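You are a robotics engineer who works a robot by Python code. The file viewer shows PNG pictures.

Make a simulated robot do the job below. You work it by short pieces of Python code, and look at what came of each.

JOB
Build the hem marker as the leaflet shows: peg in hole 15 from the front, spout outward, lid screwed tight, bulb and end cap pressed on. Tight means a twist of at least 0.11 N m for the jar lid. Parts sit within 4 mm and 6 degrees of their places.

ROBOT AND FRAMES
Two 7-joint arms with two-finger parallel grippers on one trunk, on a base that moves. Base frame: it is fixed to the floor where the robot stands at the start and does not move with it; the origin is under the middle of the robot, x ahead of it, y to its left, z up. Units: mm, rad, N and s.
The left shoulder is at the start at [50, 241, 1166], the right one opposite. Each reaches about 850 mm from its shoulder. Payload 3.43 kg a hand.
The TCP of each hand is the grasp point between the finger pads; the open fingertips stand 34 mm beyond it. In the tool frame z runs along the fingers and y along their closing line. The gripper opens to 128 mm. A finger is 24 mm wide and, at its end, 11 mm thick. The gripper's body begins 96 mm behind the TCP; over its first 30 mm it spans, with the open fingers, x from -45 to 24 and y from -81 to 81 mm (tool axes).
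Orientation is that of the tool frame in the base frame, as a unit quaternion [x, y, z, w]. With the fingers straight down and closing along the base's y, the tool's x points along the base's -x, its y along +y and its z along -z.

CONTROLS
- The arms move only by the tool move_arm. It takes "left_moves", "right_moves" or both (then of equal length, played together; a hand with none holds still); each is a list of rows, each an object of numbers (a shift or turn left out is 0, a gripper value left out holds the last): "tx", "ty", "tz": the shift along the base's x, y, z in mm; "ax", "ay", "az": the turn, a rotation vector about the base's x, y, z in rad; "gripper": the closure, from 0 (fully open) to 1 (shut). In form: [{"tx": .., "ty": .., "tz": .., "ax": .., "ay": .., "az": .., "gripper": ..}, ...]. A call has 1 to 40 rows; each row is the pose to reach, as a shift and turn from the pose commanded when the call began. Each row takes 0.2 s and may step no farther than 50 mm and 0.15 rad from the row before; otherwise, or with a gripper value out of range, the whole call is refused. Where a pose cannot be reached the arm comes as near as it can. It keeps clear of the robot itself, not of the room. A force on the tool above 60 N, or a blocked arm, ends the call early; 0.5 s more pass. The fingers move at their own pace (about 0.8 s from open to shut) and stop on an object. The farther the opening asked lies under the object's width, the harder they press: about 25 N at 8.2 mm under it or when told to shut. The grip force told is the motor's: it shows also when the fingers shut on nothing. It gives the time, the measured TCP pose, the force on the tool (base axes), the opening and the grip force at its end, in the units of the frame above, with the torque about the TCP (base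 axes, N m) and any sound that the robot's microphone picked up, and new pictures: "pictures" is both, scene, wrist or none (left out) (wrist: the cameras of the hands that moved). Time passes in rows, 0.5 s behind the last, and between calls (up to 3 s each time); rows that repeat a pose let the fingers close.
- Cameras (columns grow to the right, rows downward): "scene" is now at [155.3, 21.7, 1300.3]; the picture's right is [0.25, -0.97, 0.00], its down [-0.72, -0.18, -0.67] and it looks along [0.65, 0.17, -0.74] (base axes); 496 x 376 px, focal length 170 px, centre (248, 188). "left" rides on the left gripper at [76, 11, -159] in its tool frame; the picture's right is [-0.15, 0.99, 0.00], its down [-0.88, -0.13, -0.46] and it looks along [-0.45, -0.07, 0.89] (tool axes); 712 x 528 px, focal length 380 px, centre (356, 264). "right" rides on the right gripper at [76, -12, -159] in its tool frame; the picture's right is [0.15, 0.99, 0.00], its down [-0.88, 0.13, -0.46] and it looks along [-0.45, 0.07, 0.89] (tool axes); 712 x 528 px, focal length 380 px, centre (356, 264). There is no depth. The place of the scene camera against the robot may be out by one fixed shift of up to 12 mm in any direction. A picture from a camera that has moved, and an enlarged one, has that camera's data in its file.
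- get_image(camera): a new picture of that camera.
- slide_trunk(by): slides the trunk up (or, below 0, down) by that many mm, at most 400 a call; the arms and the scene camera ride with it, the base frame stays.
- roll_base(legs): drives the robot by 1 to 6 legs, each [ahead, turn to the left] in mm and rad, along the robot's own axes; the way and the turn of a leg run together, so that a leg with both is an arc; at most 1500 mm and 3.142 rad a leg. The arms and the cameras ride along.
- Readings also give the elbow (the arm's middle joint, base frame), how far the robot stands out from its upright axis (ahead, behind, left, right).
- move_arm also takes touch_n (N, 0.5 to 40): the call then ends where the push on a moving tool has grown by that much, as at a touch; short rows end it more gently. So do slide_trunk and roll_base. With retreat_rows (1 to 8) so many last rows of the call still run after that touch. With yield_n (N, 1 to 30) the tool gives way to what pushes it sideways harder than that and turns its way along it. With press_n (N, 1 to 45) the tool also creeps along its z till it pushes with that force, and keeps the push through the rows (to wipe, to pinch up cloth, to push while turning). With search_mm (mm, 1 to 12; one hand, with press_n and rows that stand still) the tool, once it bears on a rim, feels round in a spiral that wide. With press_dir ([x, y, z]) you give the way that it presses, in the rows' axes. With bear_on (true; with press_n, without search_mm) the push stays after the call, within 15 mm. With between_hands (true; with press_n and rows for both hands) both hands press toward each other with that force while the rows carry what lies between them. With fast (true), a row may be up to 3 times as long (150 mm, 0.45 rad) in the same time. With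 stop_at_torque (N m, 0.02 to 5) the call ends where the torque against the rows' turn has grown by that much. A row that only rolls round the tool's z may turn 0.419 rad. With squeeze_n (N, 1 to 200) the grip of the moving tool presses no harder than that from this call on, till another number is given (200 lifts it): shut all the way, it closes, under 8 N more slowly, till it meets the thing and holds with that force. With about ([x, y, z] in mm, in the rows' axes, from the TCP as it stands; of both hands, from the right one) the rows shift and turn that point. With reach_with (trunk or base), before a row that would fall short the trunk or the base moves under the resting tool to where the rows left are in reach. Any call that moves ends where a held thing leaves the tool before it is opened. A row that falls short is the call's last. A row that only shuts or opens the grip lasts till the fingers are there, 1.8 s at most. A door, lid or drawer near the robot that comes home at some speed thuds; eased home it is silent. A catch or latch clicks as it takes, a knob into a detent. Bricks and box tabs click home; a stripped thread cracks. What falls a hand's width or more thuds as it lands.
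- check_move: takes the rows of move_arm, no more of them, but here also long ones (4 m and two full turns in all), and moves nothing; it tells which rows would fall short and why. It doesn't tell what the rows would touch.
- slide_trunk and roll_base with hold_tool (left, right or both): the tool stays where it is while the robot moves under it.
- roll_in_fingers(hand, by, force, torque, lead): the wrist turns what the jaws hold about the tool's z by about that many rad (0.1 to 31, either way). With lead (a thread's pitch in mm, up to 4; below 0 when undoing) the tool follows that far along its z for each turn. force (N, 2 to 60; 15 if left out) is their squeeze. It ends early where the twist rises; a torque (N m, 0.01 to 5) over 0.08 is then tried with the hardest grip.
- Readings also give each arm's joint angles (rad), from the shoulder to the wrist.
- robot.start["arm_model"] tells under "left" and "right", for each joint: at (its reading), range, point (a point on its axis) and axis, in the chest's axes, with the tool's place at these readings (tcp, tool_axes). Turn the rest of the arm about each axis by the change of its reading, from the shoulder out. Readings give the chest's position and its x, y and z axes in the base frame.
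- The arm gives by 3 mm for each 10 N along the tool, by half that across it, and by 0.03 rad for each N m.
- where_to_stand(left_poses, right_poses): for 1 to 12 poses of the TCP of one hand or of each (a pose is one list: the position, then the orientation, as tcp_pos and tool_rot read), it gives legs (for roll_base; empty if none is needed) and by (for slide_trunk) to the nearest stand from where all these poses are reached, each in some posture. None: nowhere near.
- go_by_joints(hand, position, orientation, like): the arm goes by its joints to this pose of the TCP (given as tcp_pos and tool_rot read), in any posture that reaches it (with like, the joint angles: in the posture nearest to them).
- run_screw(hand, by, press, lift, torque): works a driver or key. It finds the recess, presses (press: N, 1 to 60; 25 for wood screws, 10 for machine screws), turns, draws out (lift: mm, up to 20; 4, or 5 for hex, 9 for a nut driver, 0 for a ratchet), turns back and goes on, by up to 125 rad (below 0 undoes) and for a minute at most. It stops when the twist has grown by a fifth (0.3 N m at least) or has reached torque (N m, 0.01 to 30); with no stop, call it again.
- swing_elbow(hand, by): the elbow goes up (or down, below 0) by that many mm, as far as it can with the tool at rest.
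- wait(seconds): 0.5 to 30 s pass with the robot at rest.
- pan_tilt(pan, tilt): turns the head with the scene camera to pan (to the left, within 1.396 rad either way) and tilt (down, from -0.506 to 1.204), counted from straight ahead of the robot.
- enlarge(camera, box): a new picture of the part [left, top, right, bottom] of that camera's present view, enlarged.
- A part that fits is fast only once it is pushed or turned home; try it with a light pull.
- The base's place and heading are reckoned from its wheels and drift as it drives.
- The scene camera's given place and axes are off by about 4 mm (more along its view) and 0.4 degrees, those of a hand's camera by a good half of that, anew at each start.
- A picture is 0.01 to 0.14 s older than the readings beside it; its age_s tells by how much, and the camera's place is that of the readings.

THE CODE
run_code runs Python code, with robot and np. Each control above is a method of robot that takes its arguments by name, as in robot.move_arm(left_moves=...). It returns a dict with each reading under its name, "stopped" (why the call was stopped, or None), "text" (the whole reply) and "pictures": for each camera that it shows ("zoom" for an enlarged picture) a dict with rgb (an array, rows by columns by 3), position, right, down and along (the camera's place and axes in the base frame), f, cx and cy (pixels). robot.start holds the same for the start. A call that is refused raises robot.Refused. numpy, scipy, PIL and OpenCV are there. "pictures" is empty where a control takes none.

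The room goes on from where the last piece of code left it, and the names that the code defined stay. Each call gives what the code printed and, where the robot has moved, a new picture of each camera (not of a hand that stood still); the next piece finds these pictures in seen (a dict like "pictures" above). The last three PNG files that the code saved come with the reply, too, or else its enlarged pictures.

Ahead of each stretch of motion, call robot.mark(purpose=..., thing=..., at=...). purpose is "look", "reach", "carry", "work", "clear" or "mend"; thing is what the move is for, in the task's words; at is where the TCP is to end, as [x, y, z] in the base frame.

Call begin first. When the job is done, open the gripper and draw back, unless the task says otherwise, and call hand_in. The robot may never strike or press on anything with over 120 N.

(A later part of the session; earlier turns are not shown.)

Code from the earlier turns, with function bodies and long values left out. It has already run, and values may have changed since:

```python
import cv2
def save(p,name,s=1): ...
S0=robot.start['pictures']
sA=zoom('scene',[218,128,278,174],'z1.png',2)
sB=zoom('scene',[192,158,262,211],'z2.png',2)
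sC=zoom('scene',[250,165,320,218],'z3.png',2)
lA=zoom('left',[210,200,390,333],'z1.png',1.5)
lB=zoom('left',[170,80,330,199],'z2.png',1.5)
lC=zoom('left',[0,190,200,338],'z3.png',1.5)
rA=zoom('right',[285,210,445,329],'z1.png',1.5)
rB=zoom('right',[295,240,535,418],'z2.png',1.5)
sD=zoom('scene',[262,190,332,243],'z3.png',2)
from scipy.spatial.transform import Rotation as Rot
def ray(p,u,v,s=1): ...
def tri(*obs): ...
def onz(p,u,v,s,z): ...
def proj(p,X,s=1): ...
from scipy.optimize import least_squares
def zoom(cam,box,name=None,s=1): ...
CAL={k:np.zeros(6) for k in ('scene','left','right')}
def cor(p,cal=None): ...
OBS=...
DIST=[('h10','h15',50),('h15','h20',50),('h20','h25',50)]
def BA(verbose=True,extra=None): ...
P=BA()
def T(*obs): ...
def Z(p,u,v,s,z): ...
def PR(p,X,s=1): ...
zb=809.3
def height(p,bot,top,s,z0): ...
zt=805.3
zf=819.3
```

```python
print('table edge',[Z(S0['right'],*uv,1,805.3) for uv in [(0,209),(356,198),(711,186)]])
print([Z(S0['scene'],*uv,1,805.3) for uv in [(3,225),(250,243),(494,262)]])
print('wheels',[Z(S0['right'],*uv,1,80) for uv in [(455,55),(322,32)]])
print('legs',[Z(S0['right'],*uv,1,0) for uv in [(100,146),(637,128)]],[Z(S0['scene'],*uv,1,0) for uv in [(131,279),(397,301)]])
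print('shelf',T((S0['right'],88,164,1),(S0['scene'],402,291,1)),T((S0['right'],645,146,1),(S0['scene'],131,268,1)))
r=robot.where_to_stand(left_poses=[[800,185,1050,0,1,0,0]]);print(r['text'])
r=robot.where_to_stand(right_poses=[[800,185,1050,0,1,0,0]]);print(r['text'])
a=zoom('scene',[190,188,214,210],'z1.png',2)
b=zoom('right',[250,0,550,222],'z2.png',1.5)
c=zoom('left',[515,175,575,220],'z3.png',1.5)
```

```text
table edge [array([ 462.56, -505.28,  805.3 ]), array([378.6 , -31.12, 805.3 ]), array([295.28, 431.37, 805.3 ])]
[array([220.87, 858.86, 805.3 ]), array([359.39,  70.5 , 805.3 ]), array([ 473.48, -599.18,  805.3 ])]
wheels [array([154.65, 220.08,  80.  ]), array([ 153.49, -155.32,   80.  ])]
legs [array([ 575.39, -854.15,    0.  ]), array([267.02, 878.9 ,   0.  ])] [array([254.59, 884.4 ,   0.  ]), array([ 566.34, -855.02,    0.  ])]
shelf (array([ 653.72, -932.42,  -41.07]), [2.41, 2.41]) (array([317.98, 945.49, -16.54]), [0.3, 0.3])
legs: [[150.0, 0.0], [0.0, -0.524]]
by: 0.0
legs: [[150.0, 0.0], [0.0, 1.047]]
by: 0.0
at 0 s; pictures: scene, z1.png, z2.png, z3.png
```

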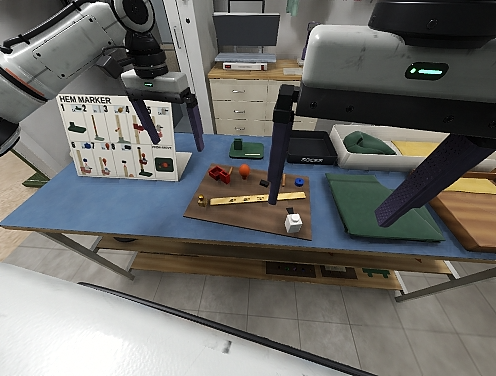

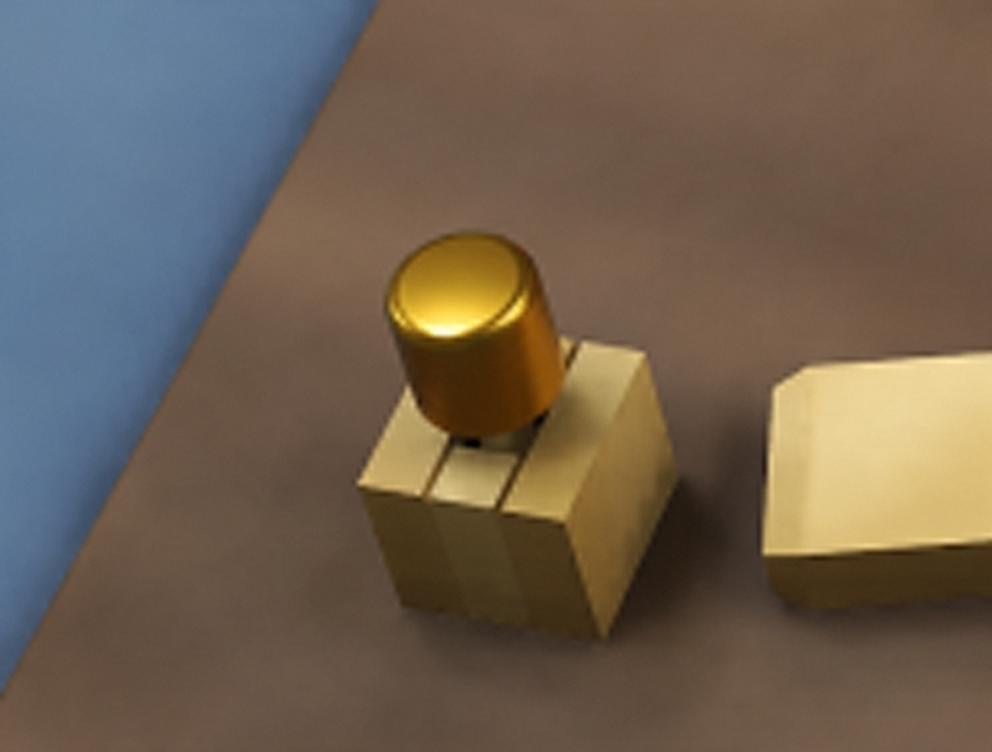

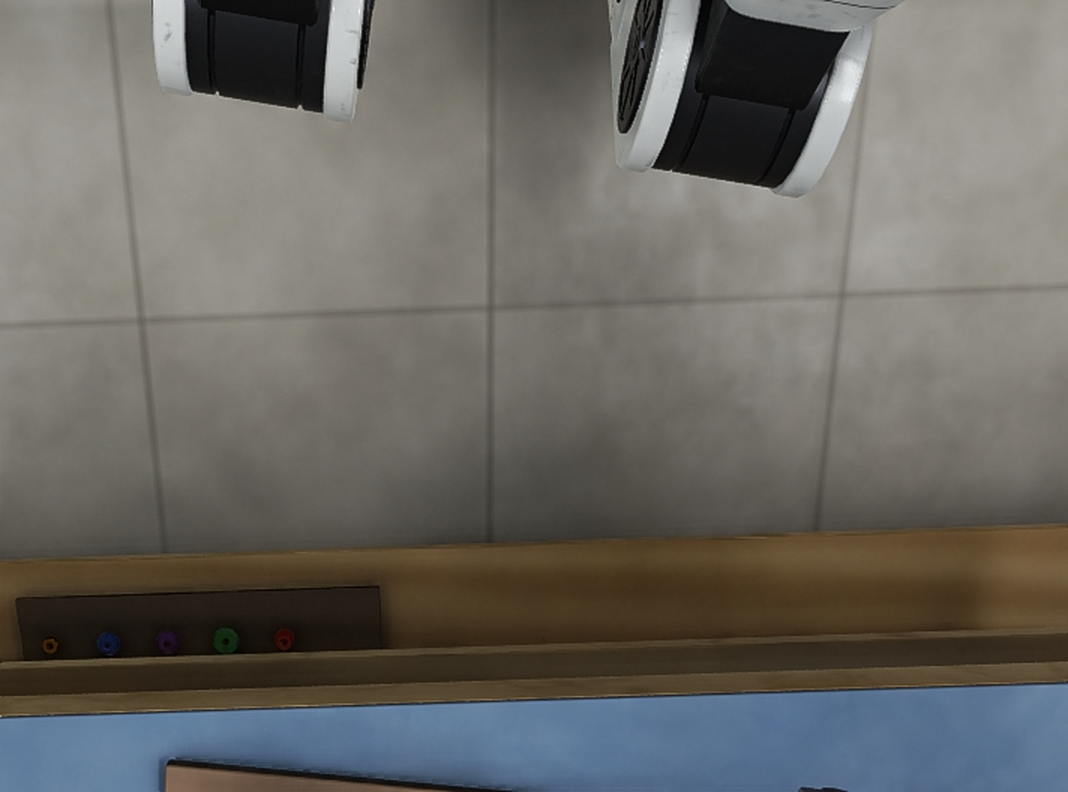

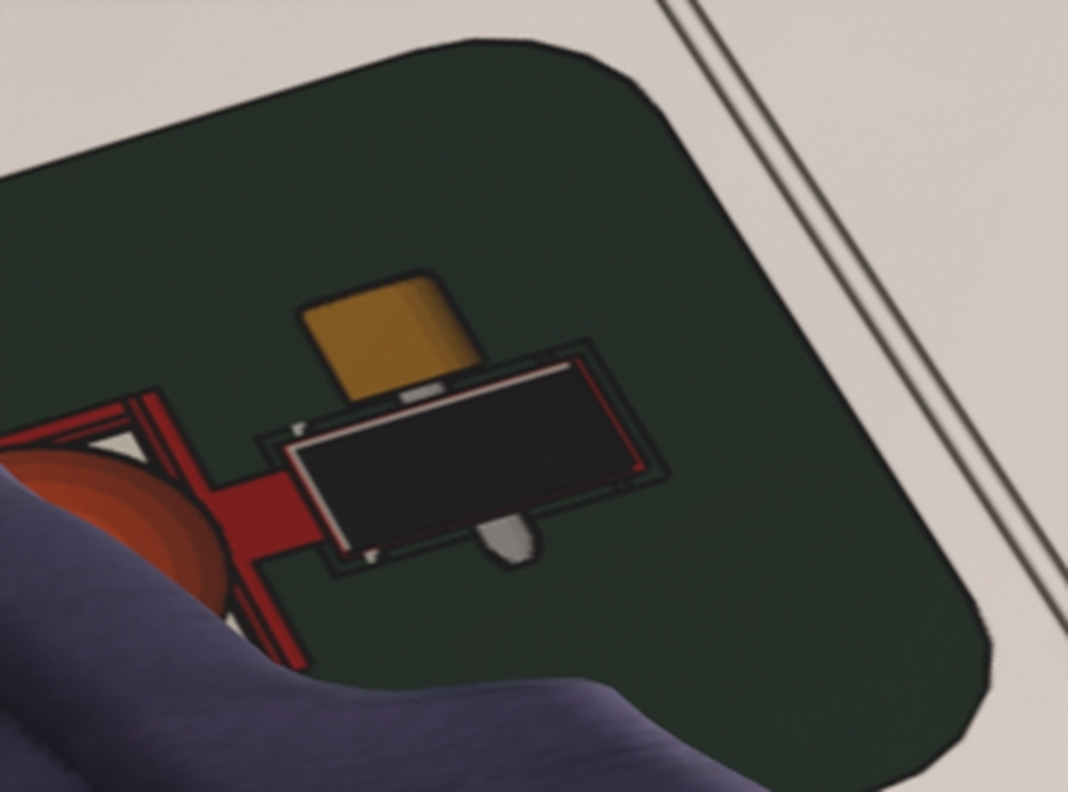

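```python
from scipy.spatial.transform import Slerp
from scipy.ndimage import gaussian_filter1d
ST=dict(robot.start)
def upd(r,show=None):
    global ST
    ST.update({k:v for k,v in r.items() if k!='pictures'})
    for k,p in r.get('pictures',{}).items():
        if k!='zoom': p['cam']=k
    if show:
        h=show
        print('t',r.get('t'),'stopped:',r.get('stopped'),'| pos',ST[h+'_tcp_pos'],'rot',ST[h+'_tool_rot'],'F',ST[h+'_ft_force'],'M',ST[h+'_moment'],'open',ST[h+'_opening'],'grip',ST[h+'_grip_force'])
        known=set(robot.start.keys())
        ex={k:v for k,v in r.items() if k not in known}
        if ex: print('   extra',ex)
    return r
def pose(h): return np.array(ST[h+'_tcp_pos'],float),Rot.from_quat(ST[h+'_tool_rot'])
def unit(v): v=np.array(v,float);return v/np.linalg.norm(v)
def RZX(z,x):
    z=unit(z);x=np.array(x,float);x=unit(x-z*(x@z));return Rot.from_matrix(np.stack([x,np.cross(z,x),z],1))
def hd(deg): a=np.radians(deg);return np.array([np.cos(a),np.sin(a),0])
UP=np.array([0,0,1.])
def G(mm): return float(np.clip(1-mm/128,0,1))
def row(p0,R0,p,R,g=None):
    d=np.array(p)-p0;a=(R*R0.inv()).as_rotvec()
    o=dict(tx=float(d[0]),ty=float(d[1]),tz=float(d[2]),ax=float(a[0]),ay=float(a[1]),az=float(a[2]))
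    if g is not None:o['gripper']=float(g)
    return o
def plan(h,wps,v=38,w=0.125,blend=0.8,start=None,nmin=2):
    p0,R0=start or pose(h)
    Ps=[p0]+[np.array(a[0],float) for a in wps];Rs=[R0]+[a[1] for a in wps]
    L=[max(np.linalg.norm(Ps[i+1]-Ps[i])/v,(Rs[i+1]*Rs[i].inv()).magnitude()/w,1e-3) for i in range(len(wps))]
    s=np.r_[0,np.cumsum(L)];N=600;ss=np.linspace(0,s[-1],N)
    PP=np.stack([np.interp(ss,s,[p[k] for p in Ps]) for k in range(3)],1)
    Q=Slerp(s,Rot.concatenate(Rs))(np.clip(ss,0,s[-1])).as_quat()
    for i in range(1,N):
        if Q[i]@Q[i-1]<0:Q[i]*=-1
    if len(wps)>1 and blend>0:
        sg=min(blend/s[-1]*N,N/8)
        def sm(A):
            E=np.vstack([2*A[0]-A[:0:-1],A,2*A[-1]-A[-2::-1]]);return gaussian_filter1d(E,sg,axis=0)[N-1:2*N-1]
        PP=sm(PP);Q=sm(Q)
    n=max(nmin,int(np.ceil(s[-1]+1.3)))
    wt=np.ones(n)
    if n>=4: wt[0]=.55;wt[-1]=.4;wt[-2]=.8
    f=np.cumsum(wt)/wt.sum()
    out=[]
    for x in f:
        k=x*(N-1);i=min(int(k),N-2);t=k-i
        out.append((PP[i]*(1-t)+PP[i+1]*t,Rot.from_quat(Q[i]*(1-t)+Q[i+1]*t)))
    return out
def rows_of(h,poses,g=None):
    p0,R0=pose(h);return [row(p0,R0,p,R,g) for p,R in poses]
def go(h,wps,g=None,v=38,w=0.125,blend=0.8,hold=0,**kw):
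    ps=plan(h,wps,v,w,blend);ps+= [ps[-1]]*hold
    rows=rows_of(h,ps,g)
    assert len(rows)<=40,len(rows)
    return upd(robot.move_arm(**{h+'_moves':rows},**kw),h)
def chk(h,poses):
    r=robot.check_move(**{h+'_moves':rows_of(h,poses)});print(r['text']);return r
def grip(h,g,n=1,**kw):
    return upd(robot.move_arm(**{h+'_moves':[dict(gripper=g)]*n},**kw),h)
def mark(purpose,thing,at): robot.mark(purpose=purpose,thing=thing,at=[round(float(x),1) for x in at])
AM=robot.start['arm_model']
def FK(h,q,allp=False):
    m=AM[h];R=np.eye(3);t=np.zeros(3);pts=[];axs=[]
    for i in range(7):
        a=np.array(m['axis'][i]);p=np.array(m['point'][i])
        pts.append(R@p+t);axs.append(R@a)
        Ri=cv2.Rodrigues(a*(q[i]-m['at'][i]))[0]
        t=t+R@(p-Ri@p);R=R@Ri
    P=R@np.array(m['tcp'])+t;Rt=R@np.array(m['tool_axes']).T
    return (P,Rt,np.array(pts),np.array(axs)) if allp else (P,Rt)
def IK(h,p,R,q0,it=80):
    q=np.array(q0,float);rg=np.array(AM[h]['range']);mid=rg.mean(1);hw=(rg[:,1]-rg[:,0])/2
    Rm=R.as_matrix()
    for k in range(it):
        P,Rt,pts,axs=FK(h,q,True)
        e=np.r_[(p-P)/300,Rot.from_matrix(Rm@Rt.T).as_rotvec()]
        J=np.vstack([np.cross(axs,P-pts).T/300,axs.T])
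        Jp=J.T@np.linalg.inv(J@J.T+1e-4*np.eye(6))
        z=-((q-mid)/hw)**7*0.15*(k<it-8)
        dq=Jp@e+(np.eye(7)-Jp@J)@z
        q=np.clip(q+dq*min(1,0.3/(np.abs(dq).max()+1e-9)),rg[:,0],rg[:,1])
    return q,np.linalg.norm(e[:3])*300,np.linalg.norm(e[3:])
def sim(h,poses,base=(0,0,0,1166),q0=None,every=1):
    q=np.array(q0 if q0 is not None else ST[h+'_joint angles']);Rb=Rot.from_euler('z',base[2]);c=np.array([base[0],base[1],base[3]])
    for i,(p,R) in enumerate(poses):
        q,ep,er=IK(h,Rb.inv().apply(p-c),Rb.inv()*R,q,30)
        if i%every==0 or i==len(poses)-1 or ep>1: print(i,q,round(ep,1),round(er,3),'elbow',Rb.apply(FK(h,q,True)[2][3])+c)
    return q
U=hd(10.1);V=hd(100.1)
rup=unit((P['h25']-P['h10'])*[1,1,0]);print(np.degrees(np.arctan2(rup[1],rup[0])))
gr=(P['h15']+P['h20'])/2; gr[2]=809.3+34+1.5
Rr=RZX(-UP,rup)
sock=np.array([792,233,867.])
Rh=RZX(U,UP)
pA=plan('left',[(gr+[0,0,70],Rr)])
q=sim('left',pA+[(gr,Rr)],every=4)
ab=sock-U*31+UP*(161+15)
pB=plan('left',[(gr+[0,0,120],Rr),(ab+[-40,0,50],Rh),(ab,Rh),(ab-UP*63,Rh)],start=(gr,Rr))
q=sim('left',pB,q0=q,every=2)
chk('left',[pA[5],pA[-1],(gr,Rr)]+pB)
```

```text
-70.03770503135607
0 [ 1.82  0.89 -1.58  1.52  1.72 -1.76  0.72] 0.0 0.0 elbow [ 254.    469.52 1218.28]
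4 [ 1.89  0.77 -1.78  1.56  1.8  -1.59  1.32] 0.0 0.0 elbow [ 275.48  443.29 1235.32]
8 [ 1.8   0.64 -1.76  1.54  1.75 -1.52  1.92] 0.0 0.0 elbow [ 304.46  410.61 1221.16]
12 [ 1.73  0.49 -1.77  1.48  1.72 -1.46  2.5 ] 0.0 0.0 elbow [ 330.23  368.91 1206.76]
16 [ 1.73  0.34 -1.86  1.39  1.76 -1.37  2.92] 0.0 0.0 elbow [ 345.92  326.63 1206.52]
17 [ 1.57  0.33 -1.84  1.35  1.63 -1.3   2.93] 0.0 0.0 elbow [ 349.63  322.97 1159.  ]
0 [ 1.57  0.34 -1.79  1.36  1.62 -1.36  2.93] 0.0 0.0 elbow [ 348.53  327.1  1162.97]
2 [ 1.75  0.36 -1.81  1.4   1.76 -1.41  2.93] 0.0 0.0 elbow [ 343.62  330.75 1213.71]
4 [ 1.91  0.42 -1.93  1.48  1.83 -1.27  3.  ] 0.0 0.005 elbow [ 326.63  350.87 1255.19]
6 [ 2.23  0.37 -2.37  1.62  2.03 -0.81  3.  ] 0.1 0.094 elbow [ 291.3   341.6  1333.93]
7 [ 2.39  0.25 -2.57  1.68  2.24 -0.52  3.  ] 35.5 0.107 elbow [ 269.73  307.3  1375.43]
8 [ 2.5   0.18 -2.57  1.78  2.35 -0.3   3.  ] 120.3 0.273 elbow [ 246.95  284.48 1402.33]
9 [ 2.6   0.11 -2.57  1.89  2.51 -0.1   3.  ] 187.9 0.371 elbow [ 223.82  264.4  1422.46]
10 [ 2.65  0.08 -2.57  1.97  2.84  0.05  2.78] 226.1 0.43 elbow [ 210.4   255.81 1431.67]
11 [ 2.67  0.08 -2.57  2.05  2.86  0.23  2.73] 249.7 0.513 elbow [ 204.98  256.35 1434.84]
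12 [ 2.67  0.11 -2.57  2.11  2.86  0.41  2.66] 267.4 0.601 elbow [ 205.94  265.83 1433.58]
13 [ 2.6   0.22 -2.57  2.13  2.86  0.62  2.48] 262.1 0.678 elbow [ 221.22  297.29 1419.09]
14 [ 2.41  0.38 -2.57  2.04  2.86  0.79  2.18] 189.4 0.647 elbow [ 257.78  346.53 1371.52]
15 [ 2.19  0.53 -2.51  1.93  2.86  0.9   1.97] 103.0 0.555 elbow [ 281.27  388.04 1312.45]
16 [ 1.63  0.78 -1.78  1.87  2.86  1.07  1.47] 92.9 0.45 elbow [ 284.    445.28 1175.18]
17 [ 0.92  0.6  -0.86  1.77  2.86  1.06  0.94] 41.7 0.202 elbow [ 269.13  402.94 1016.6 ]
18 [ 0.75  0.38 -0.57  1.69  2.86  0.96  0.79] 0.0 0.0 elbow [260.43 346.71 963.28]
20 [ 0.68  0.17 -0.39  1.47  2.59  0.73  0.83] 0.0 0.0 elbow [256.77 287.59 938.81]
22 [ 0.63  0.11 -0.35  1.29  2.37  0.56  1.01] 0.0 0.0 elbow [247.73 269.81 928.08]
23 [ 0.62  0.1  -0.34  1.26  2.3   0.53  1.06] 0.0 0.0 elbow [244.71 266.83 925.26]
left hand would fall short: row 22, 23, 24, 25, 26, 27 (row 22: the arm is stretched; short by 12.0 mm and 4.014 rad; another posture of the arm reaches the last pose; with reach_with the robot looks for a place from which the rows are in reach)
at 0 s; pictures: scene
```

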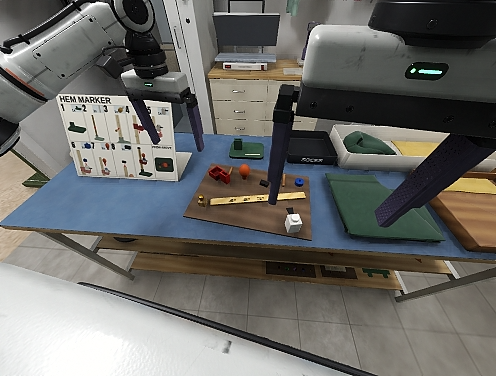

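```python
GL=200.
gr=P['h15']+rup*(GL-136); gr[2]=809.3+34+1.5
pA=plan('left',[(gr+[0,0,45],Rr)])
chk('left',pA+[(gr,Rr),(gr+[0,0,80],Rr),(gr+[0,0,160],Rr)])
c0=np.array([0,0,1166.])
def jpath(h,qa,qb,pts,c=c0,n=11):
    for t in np.linspace(0,1,n):
        Pp,Rt,ps,_=FK(h,qa+(qb-qa)*t,True)
        print(round(t,2),Pp+c,[Pp+c+Rt@np.array(x) for x in pts],'el',ps[3]+c)
qa,e,_=IK('left',gr+[0,0,130]-c0,Rr,[1.4,.2,-1.2,1.3,1.3,-1.6,2.8]);print(qa,e)
ab=sock-U*(31+60)+UP*(GL+35)
qb,e,_=IK('left',ab-c0,Rh,[1.1,.4,-1,1.4,2.5,.5,1.4]);print(qb,e)
jpath('left',qa,qb,[[-GL,0,31],[340-GL,0,31]])
qb2,e,_=IK('left',ab-c0,Rh,[1.1,.4,-1,1.4,-.3,-.5,-2]);print(qb2,e)
```

```text
every row is in reach
[ 1.8   0.22 -1.79  1.23  1.84 -1.49  2.9 ] 3.410605131648481e-13
[ 0.65  0.19 -0.4   1.71  2.68  0.92  0.7 ] 1.5305558938321453e-13
0.0 [533.73  51.42 974.8 ] [array([465.45, 239.41, 943.8 ]), array([581.53, -80.16, 943.8 ])] el [ 350.18  288.85 1230.35]
0.1 [510.3  -49.97 974.66] [array([489.65, 124.32, 873.88]), array([ 522.55, -191.2 ,  996.19])] el [ 355.45  287.74 1198.41]
0.2 [ 489.77 -133.45 1010.61] [array([502.33,  -9.5 , 851.11]), array([ 476.99, -256.07, 1083.84])] el [ 357.28  287.01 1166.1 ]
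0.3 [ 483.16 -187.67 1072.66] [array([ 518.09, -132.28,  881.16]), array([ 455.55, -273.84, 1183.9 ])] el [ 355.64  286.65 1133.75]
0.4 [ 496.91 -205.93 1145.27] [array([ 551.13, -215.68,  950.53]), array([ 460.57, -251.52, 1276.28])] el [ 350.53  286.67 1101.69]
0.5 [ 531.22 -187.02 1211.  ] [array([ 606.88, -241.29, 1031.3 ]), array([ 488.63, -199.61, 1347.34])] el [ 341.97  287.05 1070.25]
0.6 [ 580.1  -134.94 1254.38] [array([ 677.81, -205.55, 1091.81]), array([ 533.61, -128.26, 1389.86])] el [ 330.02  287.76 1039.75]
0.7 [ 633.11  -57.84 1265.16] [array([ 745.39, -119.57, 1108.49]), array([ 588.58,  -45.25, 1400.87])] el [ 314.74  288.79 1010.55]
0.8 [ 678.01   33.73 1239.99] [array([ 787.14,   -4.37, 1073.86]), array([ 646.03,   43.96, 1379.4 ])] el [296.24 290.09 982.98]
0.9 [ 703.66  128.66 1182.54] [array([785.23, 116.23, 997.73]), array([ 697.37,  134.88, 1325.65])] el [274.64 291.64 957.41]
1.0 [ 702.41  217.04 1102.  ] [array([732.93, 222.48, 902.  ]), array([ 732.93,  222.48, 1242.  ])] el [250.13 293.38 934.17]
[ 1.01  0.59 -1.01  1.71 -0.31 -1.13 -1.86] 1.4210854715202004e-13
at 0 s; pictures: scene
```

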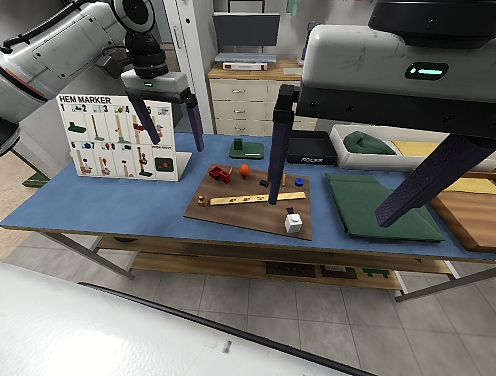

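```python
gz=zoom('scene',[80,30,220,160],'z1.png',2)
GL=225.
gr=P['h15']+rup*(GL-136); gr[2]=809.3+34+1.5
Rr=RZX(-UP,-rup);Rh=RZX(U,-UP)
pA=plan('left',[(gr+[0,0,45],Rr)])
q=sim('left',pA+[(gr,Rr)],every=4)
ab=sock-U*31+UP*(GL+15)
pB=plan('left',[(gr+[0,0,80],Rr),(ab+[-20,0,30],Rh),(ab,Rh),(ab-UP*63,Rh)],start=(gr,Rr))
q=sim('left',pB,q0=q,every=2)
for p,R in pB: print(p,p+R.apply([GL,0,31]),p+R.apply([GL-340,0,31]),p+R.apply([0,0,-236]))
chk('left',[pA[5],pA[-1],(gr,Rr)]+pB)
```

```text
0 [ 1.81  0.88 -1.58  1.52  1.72 -1.75  0.6 ] 0.0 0.0 elbow [ 257.52  466.62 1217.04]
4 [ 1.8   0.63 -1.75  1.5   1.76 -1.54  0.34] 0.0 0.0 elbow [ 306.27  407.73 1221.54]
8 [ 1.64  0.33 -1.71  1.31  1.67 -1.47  0.  ] 0.0 0.0 elbow [ 349.16  322.88 1184.6 ]
12 [ 1.46  0.13 -1.68  1.08  1.53 -1.41 -0.25] 0.0 0.0 elbow [ 357.96  260.43 1129.76]
0 [ 1.49  0.14 -1.66  1.11  1.54 -1.45 -0.25] 0.0 0.0 elbow [ 358.73  263.36 1139.2 ]
2 [ 1.61  0.2  -1.64  1.2   1.6  -1.47 -0.18] 0.0 0.0 elbow [ 357.66  283.36 1175.43]
4 [ 1.64  0.36 -1.61  1.39  1.49 -1.35 -0.01] 0.0 0.0 elbow [ 346.87  330.53 1185.86]
6 [ 1.63  0.5  -1.57  1.54  1.32 -1.25  0.17] 0.0 0.0 elbow [ 331.71  370.98 1183.29]
8 [ 1.6   0.6  -1.51  1.65  1.12 -1.16  0.37] 0.0 0.0 elbow [ 316.34  400.88 1173.75]
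10 [ 1.54  0.68 -1.46  1.73  0.87 -1.1   0.57] 0.0 0.0 elbow [ 303.61  420.46 1159.56]
12 [ 1.46  0.72 -1.39  1.75  0.61 -1.06  0.78] 0.0 0.0 elbow [ 295.59  429.89 1142.08]
14 [ 1.37  0.71 -1.32  1.73  0.33 -1.05  1.  ] 0.0 0.0 elbow [ 293.45  429.14 1122.44]
16 [ 1.29  0.67 -1.25  1.66  0.05 -1.05  1.2 ] 0.0 0.0 elbow [ 297.41  417.86 1102.21]
18 [ 1.22  0.58 -1.19  1.51 -0.2  -1.02  1.37] 0.0 0.0 elbow [ 304.73  396.75 1079.89]
20 [ 1.11  0.53 -1.18  1.39 -0.37 -0.95  1.5 ] 0.0 0.0 elbow [ 300.88  382.1  1048.93]
21 [ 1.07  0.52 -1.17  1.37 -0.41 -0.93  1.52] 0.0 0.0 elbow [ 298.35  378.88 1040.03]
[542.37  28.02 865.45] [465.46 239.45 834.31] [581.71 -80.06 834.53] [ 542.2    28.12 1101.45]
[543.7   29.36 900.71] [465.58 240.05 867.63] [584.12 -78.6  870.78] [ 541.23   30.77 1136.69]
[549.56  35.24 926.98] [466.39 242.43 885.28] [594.6  -72.05 901.53] [ 536.86   42.23 1162.53]
[560.31  46.   943.57] [469.16 245.86 885.8 ] [613.2  -59.39 926.79] [ 528.5    62.32 1176.85]
[572.59  58.32 957.09] [474.46 248.37 880.71] [633.46 -43.87 950.81] [ 518.65   83.73 1185.43]
[585.02  70.77 970.34] [482.23 249.54 875.16] [652.71 -27.11 975.14] [ 508.69  103.56 1191.23]
[597.45  83.23 983.58] [492.5  249.51 869.91] [670.62  -9.34 999.78] [ 499.08  121.44 1194.67]
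[609.88  95.68 996.82] [505.3  248.45 865.26] [ 687.1     9.35 1024.55] [ 490.16  137.28 1195.9 ]
[ 622.31  108.14 1010.06] [520.63 246.6  861.48] [ 702.08   28.86 1049.27] [ 482.27  151.04 1195.12]
[ 634.74  120.6  1023.3 ] [538.44 244.16 858.85] [ 715.53   49.09 1073.77] [ 475.73  162.68 1192.53]
[ 647.18  133.06 1036.55] [558.65 241.37 857.61] [ 727.43   69.92 1097.86] [ 470.81  172.22 1188.4 ]
[ 659.61  145.51 1049.79] [581.14 238.46 857.98] [ 737.78   91.22 1121.38] [ 467.8   179.71 1182.97]
[ 672.04  157.97 1063.03] [605.74 235.68 860.17] [ 746.63  112.84 1144.18] [ 466.94  185.23 1176.56]
[ 684.47  170.43 1076.27] [632.29 233.26 864.34] [ 754.02  134.65 1166.09] [ 468.43  188.88 1169.45]
[ 696.9   182.89 1089.51] [660.54 231.43 870.63] [ 760.03  156.5  1187.  ] [ 472.44  190.8  1161.97]
[ 709.33  195.34 1102.75] [690.26 230.42 879.16] [ 764.77  178.25 1206.76] [ 479.1   191.15 1154.44]
[ 721.82  207.71 1115.67] [721.11 230.42 889.68] [ 768.48  199.59 1224.95] [ 488.57  190.13 1147.  ]
[ 734.95  218.9  1124.3 ] [751.63 231.45 898.13] [ 772.79  218.58 1237.23] [ 501.34  188.21 1137.71]
[ 748.97  225.63 1116.24] [776.38 232.59 890.88] [ 781.16  229.8  1230.83] [ 516.23  186.67 1119.19]
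[ 758.63  227.41 1088.02] [788.89 232.97 862.99] [ 789.28  232.74 1202.99] [ 526.25  186.22 1088.26]
[ 761.09  227.56 1059.01] [791.6  233.   834.01] [ 791.62  232.99 1174.01] [ 528.75  186.18 1059.02]
[ 761.48  227.56 1044.  ] [792. 233. 819.] [ 792.  233. 1159.] [ 529.14  186.18 1044.  ]
every row is in reach
at 0 s; pictures: scene, z1.png
```

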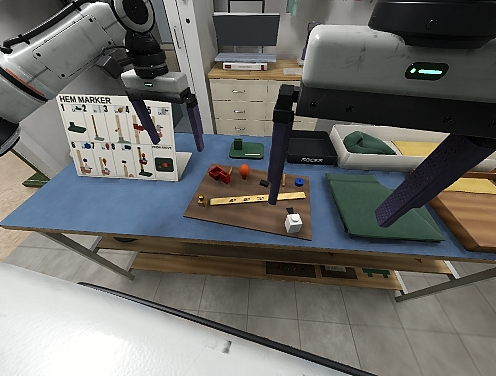

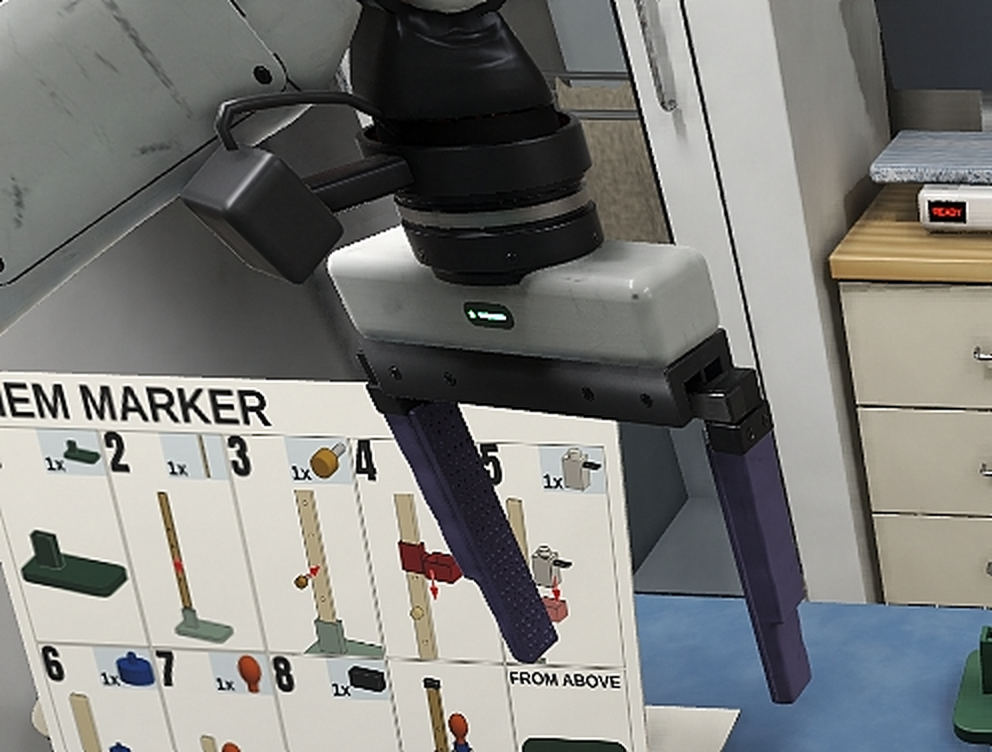

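```python
mark('reach','ruler',gr)
r=go('left',[(gr+[0,0,35],Rr)],g=G(46))
print(r['text'])
print(gr+[0,0,35],Rr.as_quat())
```

```text
t 2.9 stopped: None | pos [541.1, 27.5, 879.4] rot [0.575, 0.818, 0.0, -0.002] F [0.4, 0.0, 0.6] M [0.01, 0.0, -0.01] open 45.6 grip 0.1
   extra {"left joints allow a turn about the tool's z of": [2.618, -3.316]}
t: 2.9
left_tcp_pos: [541.1, 27.5, 879.4]
left_tool_rot: [0.575, 0.818, 0.0, -0.002]
left_ft_force: [0.4, 0.0, 0.6]
left_moment: [0.01, 0.0, -0.01]
left_opening: 45.6
left_grip_force: 0.1
left_joint angles: [1.424, 0.138, -1.497, 1.114, 1.419, -1.559, -0.255]
left_elbow: [357.5, 264.9, 1125.8]
right_tcp_pos: [301.2, -44.2, 1136.4]
right_tool_rot: [0.0, 1.0, 0.0, 0.0]
right_ft_force: [-0.4, -0.1, 0.5]
right_moment: [0.02, -0.01, 0.01]
right_opening: 127.8
right_grip_force: 0.0
right_joint angles: [1.777, 0.281, -1.059, 1.934, -1.148, 2.009, -1.342]
right_elbow: [344.0, -310.3, 1237.9]
left joints allow a turn about the tool's z of: [2.618, -3.316]
trunk travel left (down, up): [-337.0, 64.0]
robot x, y, heading: [0.9, -0.2, 0.005]
stands out: [611.0, 280.0, 328.0, 374.0]
chest position: [0.1, -0.8, 1166.6]
chest axes: [[1.0, 0.0, -0.0001], [0.0, 1.0, 0.0], [0.0001, 0.0, 1.0]]
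head pan, tilt: [0.248, 0.831]
[542.27  27.93 879.8 ] [ 0.57  0.82 -0.   -0.  ]
at 3 s; pictures: scene, left
```

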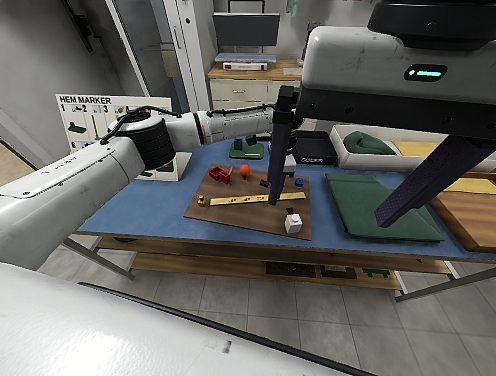

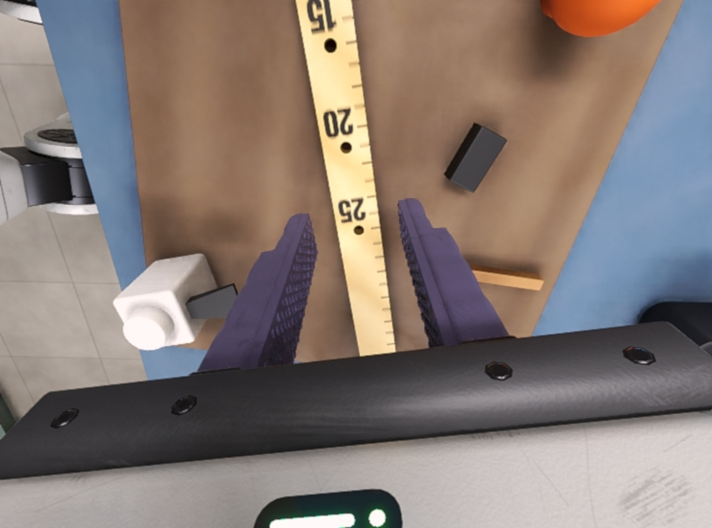

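```python
l1=zoom('left',[200,20,520,257],'z1.png',1.5)
l2=zoom('left',[100,235,270,361],'z2.png',1.5)
l3=zoom('left',[420,110,540,199],'z3.png',1.5)
def blob(p,uv,s,rad,dark=True):
    g=cv2.cvtColor(p['rgb'],cv2.COLOR_RGB2GRAY).astype(float);u,v=np.array(uv)/s;rad=int(rad/s)
    x0,y0=max(0,int(u)-rad),max(0,int(v)-rad);W=g[y0:y0+2*rad+1,x0:x0+2*rad+1]
    hi=np.percentile(W,85);lo=np.percentile(W,5);m=(W<lo+0.68*(hi-lo)).astype(np.uint8)
    n,lab,st,ce=cv2.connectedComponentsWithStats(m);i=1+np.argmin(np.linalg.norm(ce[1:]+[x0,y0]-[u,v],axis=1)+1e3*(st[1:,4]<20))
    return (ce[i]+[x0,y0]+0.5)*s,2*np.sqrt(st[i,4]/np.pi)*s
for n in ('h15','h20','h25'):
    uv=PR(l1,P[n],1.5);b=blob(l1,uv,1.5,40);print(n,uv,b,b[1]/1.5/l1['f']*((P[n]-l1['position'])@l1['along']))
```

```text
h15 [451.04  82.9 ] (array([435.55,  85.79]), np.float64(47.63310685561105)) 7.191041845223323
h20 [502.24 424.52] (array([487.69, 426.51]), np.float64(40.44495648530852)) 6.821238813333499
h25 [544.28 700.69] (array([530.27, 702.31]), np.float64(35.22007419722782)) 6.564634975068584
at 3 s; pictures: z1.png, z2.png, z3.png
```

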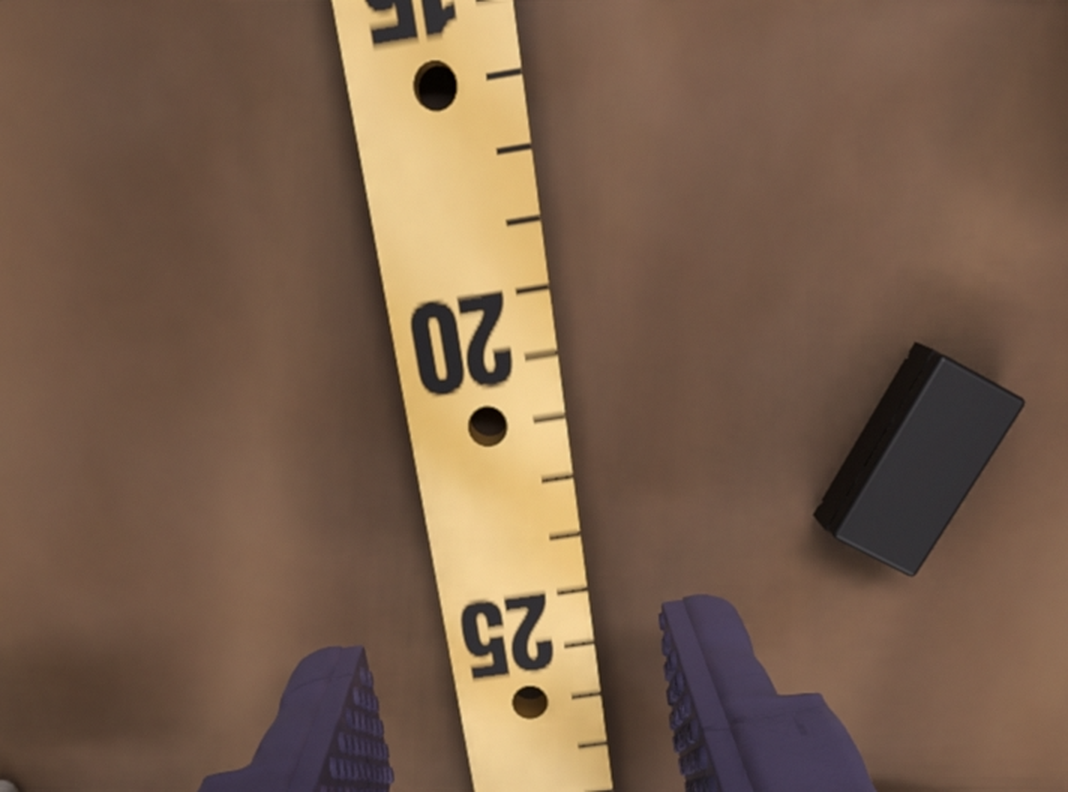

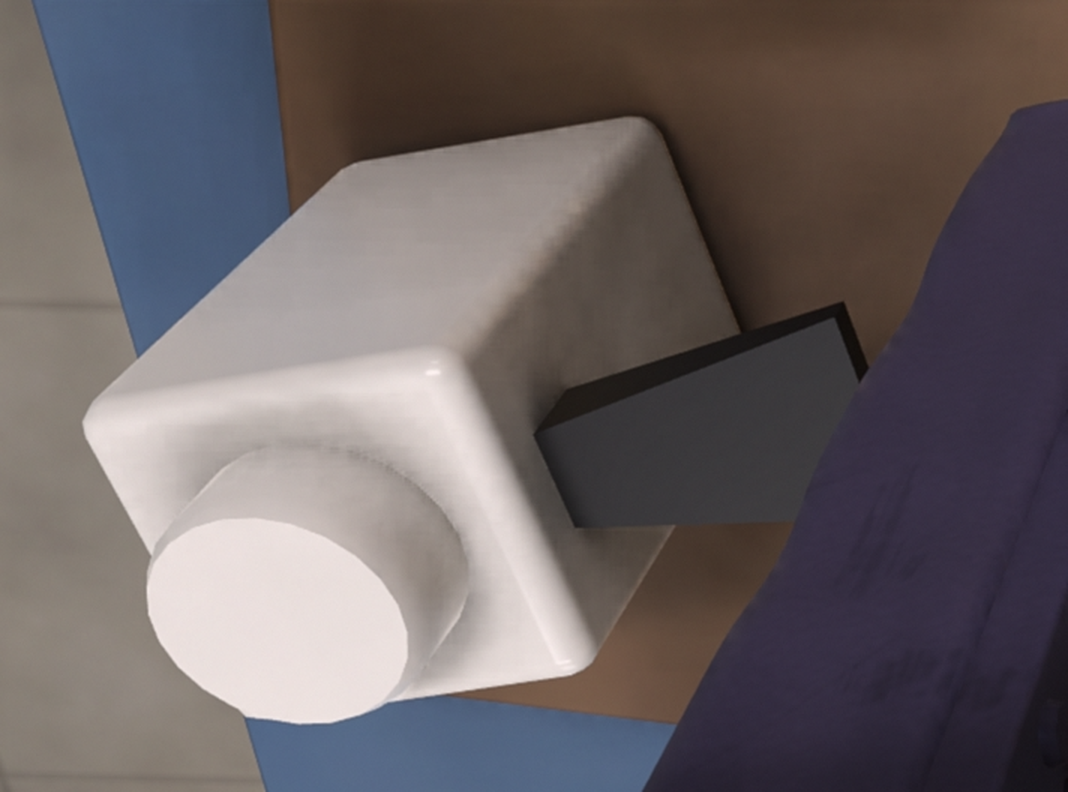

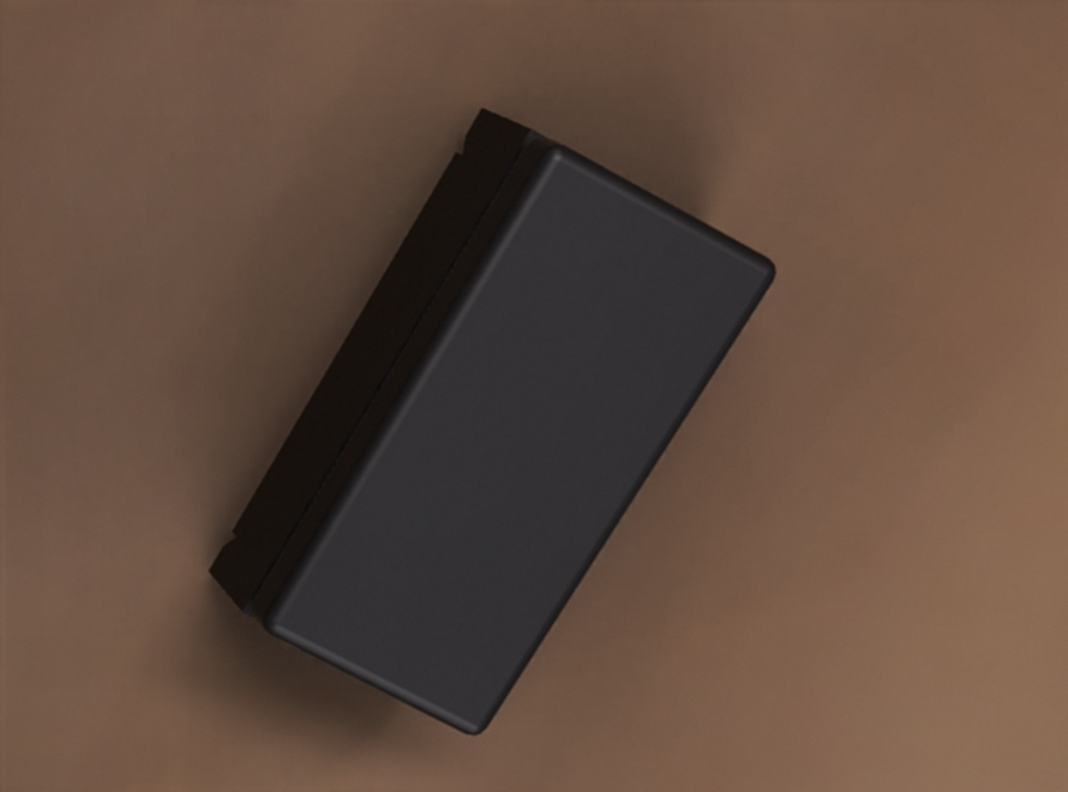

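```python
def nomR(p):
    R=np.stack([p['right'],p['down'],p['along']],1);Uu,_,Vt=np.linalg.svd(R);return Uu@Vt
def totool(p,ps):
    q=dict(p);Ri=ps[1].inv()
    q['position']=Ri.apply(p['position']-ps[0])
    for k in ('right','down','along'): q[k]=Ri.apply(p[k])
    return q
ps0=(np.array(robot.start['left_tcp_pos']),Rot.from_quat(robot.start['left_tool_rot']))
ps1=pose('left')
for a in (totool(S0['left'],ps0),totool(l1,ps1)): print(a['position'],np.round(a['right'],4).tolist(),np.round(a['along'],4).tolist())
TL0=totool(l1,ps1);TL1=totool(S0['left'],ps0)
def TL(p):
    q=dict(p)
    for k in ('position','right','down','along'): q[k]=(TL0[k]+TL1[k])/2
    return q
for n,uv in [('h15',(435.55,85.79)),('h20',(487.69,426.51)),('h25',(530.27,702.31))]: OBS[n].append((l1,*uv,1.5))
OBS['sp2'].append((l2,835,317,1.5))
OBS['jar']=[(rA,358,320,1.5),(sD,474,387,2),(l2,277.5,621,1.5)]
OBS['cap1'].append((l3,271,628,1.5))
OBS['cap2']=[(l3,477,732,1.5),(sC,271,246,2),(lC,772,494,1.5)]
OBS['cap3']=[(l3,774,269,1.5),(sC,166,205,2)]
OBS['cap4']=[(l3,557,150,1.5),(sC,139,241,2),(rB,521,467,1.5)]
OBS['peg']=[(lB,790,277,1.5),(sB,127,543,2)]
OBS['nip']=[(lC,327,718,1.5),(sC,712,201,2)]
del OBS['pb1']
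PAIRS=[(TL(l1),(362,646),(662,602),1.5,33.5)]
def ex(Pp,cal):
    r=[]
    for p,a,b,s,z in PAIRS:
        q=cor(p,cal);A=onz(q,*a,s,z);B=onz(q,*b,s,z)
        r+= [(A[1]+B[1])/2/0.3,(A[0]-B[0])/0.3]
    q=cor(TL(S0['left']),cal);A=onz(q,65,418,1,-105);B=onz(q,639,355,1,-105)
    r+=[(A[1]+B[1])/2/1.0,(A[0]-B[0])/0.5]
    r+=[(Pp['h10'][2]-Pp['h25'][2])/0.1,(Pp['bFL'][2]-Pp['bNR'][2])/0.3,(Pp['bFL'][2]-Pp['sb'][2])/0.3]
    return np.array(r)
print(ex(P,CAL))
P=BA(extra=ex)
print(ex(P,CAL),Z(TL(l1),362,646,1.5,33.5),Z(TL(l1),662,602,1.5,33.5))
```

```text
[  76.48   10.85 -158.5 ] [-0.1463, 0.9893, -0.0024] [-0.4509, -0.0645, 0.8902]
[  76.78   10.71 -158.87] [-0.1478, 0.989, 0.0001] [-0.4492, -0.0672, 0.8909]
[-2.04 -1.08 -0.73 -0.29  6.59  1.55  0.04]
scene [-4.01 11.82 -1.1 ] [-0.38 -0.01 -0.02] sd [1.71 2.13 1.7 ] [0.18 0.16 0.11]
left [ 0.29 -0.3   1.07] [ 0.13 -0.08 -0.05] sd [0.59 1.13 1.91] [0.14 0.13 0.11]
right [ 0.96  0.32 -2.55] [-0.17  0.1   0.29] sd [1.37 1.44 1.89] [0.15 0.14 0.12]
h10 [493.26 158.91 818.56] [0.03, 0.12, 0.14] [0.5  0.62 2.16]
h15 [510.2  111.9  818.56] [0.04, 0.09, 0.01, 0.07, 0.14] [0.44 0.64 2.15]
h20 [527.01  64.88 818.54] [0.1, 0.1, 0.02, 0.13, 0.03] [0.41 0.71 2.18]
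h25 [543.91  17.85 818.55] [0.08, 0.06, 0.05, 0.09] [0.41 0.77 2.16]
st [564.77 214.43 851.1 ] [0.06, 0.11, 0.13] [0.74 0.6  2.23]
sb [564.89 214.81 809.35] [0.15, 0.37, 0.3] [0.73 0.64 2.29]
st2 [581.32 205.9  850.82] [0.15, 0.09, 0.12] [0.76 0.63 2.24]
bFL [670.83 322.86 809.31] [0.13, 0.13] [1.1  0.81 2.31]
bNR [ 410.53 -106.75  809.3 ] [0.2, 0.2] [0.75 0.93 2.33]
sp1 [484.69 -36.79 852.88] [0.04, 0.04] [1.62 0.84 3.17]
sp2 [477.98 -16.63 850.84] [0.09, 0.14, 0.09] [0.4  0.79 2.09]
pb2 [442.59 275.12 830.18] [0.02, 0.02] [0.66 0.5  2.25]
pb3 [466.92 252.78 830.9 ] [0.02, 0.02] [0.66 0.52 2.25]
cup1 [593.69 299.43 834.75] [0.1, 0.1] [0.99 0.65 2.37]
cup2 [633.32 278.83 835.24] [0.13, 0.13] [1.05 0.71 2.4 ]
cap1 [588.17  59.7  823.87] [0.08, 0.25, 0.17, 0.04] [0.55 0.81 2.28]
stk [607.16  -3.33 817.1 ] [0.08, 0.33, 0.34] [0.63 0.93 2.33]
stk2 [660.94 219.28 819.21] [0.09, 0.09] [1.01 0.78 2.42]
jar [437.22 -44.3  870.36] [0.13, 0.17, 0.06] [0.43 0.8  2.06]
cap2 [603.26  55.86 823.73] [0.11, 0.15, 0.07] [0.63 0.85 2.33]
cap3 [611.43  86.58 823.73] [0.1, 0.1] [0.92 0.83 2.59]
cap4 [596.17  90.67 823.6 ] [0.1, 0.26, 0.18] [0.76 0.8  2.45]
peg [454.49 263.63 853.16] [0.09, 0.09] [0.66 0.49 2.24]
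nip [638.64 -56.89 834.2 ] [0.03, 0.03] [0.76 1.1  2.39]
[ 0.33 -0.68 -0.12  0.22  0.07  0.06 -0.12] [ 13.71 -23.73  33.5 ] [13.91 23.93 33.5 ]
at 3 s; pictures: none, as the robot has not moved
```

```python
rup=unit((P['h25']-P['h10'])*[1,1,0]);Rr=RZX(-UP,-rup)
gr=P['h15']+rup*(GL-136); gr[2]=844.3
mark('reach','ruler',gr)
ps=[(np.r_[gr[:2],z],Rr) for z in (865,852,848,846.5,845,843.5,842,840.5,839)]
r=upd(robot.move_arm(left_moves=rows_of('left',ps),touch_n=2.5),'left')
```

```text
t 5.9 stopped: stopped in row 9 (left hand): the force on the tool changed by as much as was asked; the commanded pose now lies on the row's line, as far along as the tool got | pos [542.7, 27.8, 842.5] rot [0.575, 0.818, 0.0, 0.0] F [-1.0, -0.4, 1.0] M [-0.02, -0.02, -0.04] open 45.6 grip 0.1
   extra {"left joints allow a turn about the tool's z of": [2.618, -3.316], 'stopped in row 9 (left hand)': "the force on the tool changed by as much as was asked; the commanded pose now lies on the row's line, as far along as the tool got"}
at 6 s; pictures: scene, left
```

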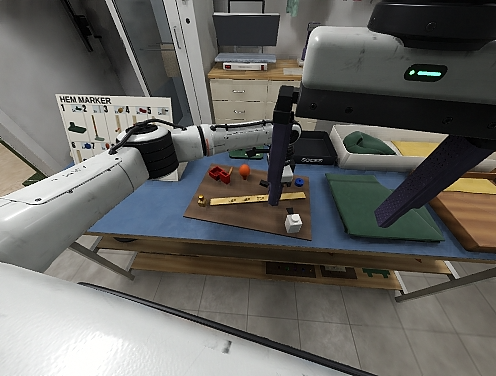

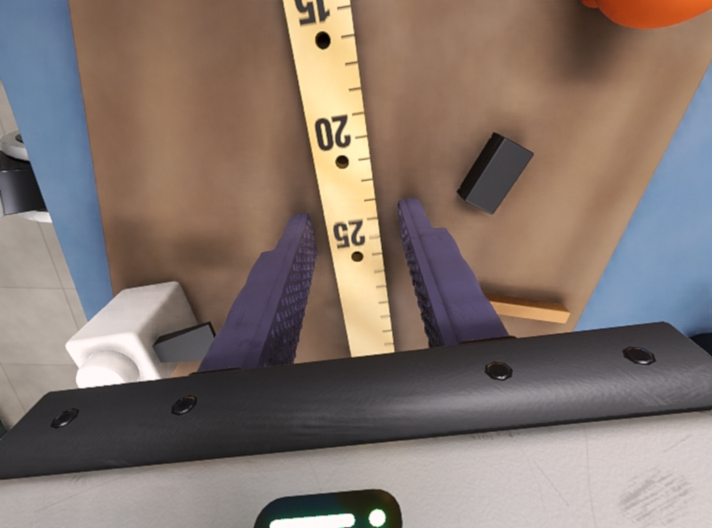

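```python
def upd(r,show=None):
    global ST
    ST.update({k:v for k,v in r.items() if k!='pictures'})
    for k,p in r.get('pictures',{}).items():
        if k!='zoom': p['cam']=k
    if show:
        h=show
        print('t',r.get('t'),'stopped:',r.get('stopped'),'| pos',ST[h+'_tcp_pos'],'rot',ST[h+'_tool_rot'],'F',ST[h+'_ft_force'],'M',ST[h+'_moment'],'open',ST[h+'_opening'],'grip',ST[h+'_grip_force'],'q',ST[h+'_joint angles'])
        for ln in r['text'].splitlines():
            k=ln.split(':')[0]
            if k not in robot.start and 'joints allow' not in k and not k.startswith('stopped'): print('   >',ln)
    return r
LOG=[(S0['left'],ps0),(l1,ps1),(seen['left'],pose('left'))]
r=upd(robot.move_arm(left_moves=[dict(tz=0.8,gripper=1.0)]*5),'left')
l4=zoom('left',[170,20,520,280],'z1.png',1.5);LOG.append((l4,pose('left')))
for n in ('h15','h20','h25'):
    uv=PR(l4,P[n]-[0,0,1],1.5);b=blob(l4,uv,1.5,44);print(n,uv,b,Z(TL(l4),*b[0],1.5,25.8))
for a,b in LOG:
    a=totool(a,b);print(a['position'],np.round(a['right'],4).tolist(),np.round(a['along'],4).tolist())
```

```text
t 7.4 stopped: None | pos [543.1, 27.8, 843.9] rot [0.575, 0.818, 0.0, 0.0] F [1.0, -0.5, 0.2] M [-0.01, 0.0, 0.03] open 25.0 grip 25.1 q [1.363, 0.124, -1.515, 1.075, 1.375, -1.501, -0.271]
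   > left_mean force: [-0.03, -0.04, 0.31]
   > right_mean force: [-0.05, -0.14, -0.11]
h15 [465.46  54.38] (array([472.56,  52.59]), np.float64(52.958742499849635)) [90.61  0.   25.8 ]
h20 [524.22 423.36] (array([532.08, 423.49]), np.float64(43.51580762099413)) [40.32  0.04 25.8 ]
h25 [570.55 711.05] (array([578.71, 712.03]), np.float64(37.04367583459182)) [-9.96  0.14 25.8 ]
[  76.48   10.85 -158.5 ] [-0.1463, 0.9893, -0.0024] [-0.4509, -0.0645, 0.8902]
[  76.78   10.71 -158.87] [-0.1478, 0.989, 0.0001] [-0.4492, -0.0672, 0.8909]
[  76.67   10.8  -157.9 ] [-0.1454, 0.9894, 0.0007] [-0.4497, -0.0667, 0.8907]
[  76.26    9.59 -157.8 ] [-0.1459, 0.9892, 0.0005] [-0.4495, -0.0667, 0.8908]
at 7 s; pictures: scene, left, z1.png
```

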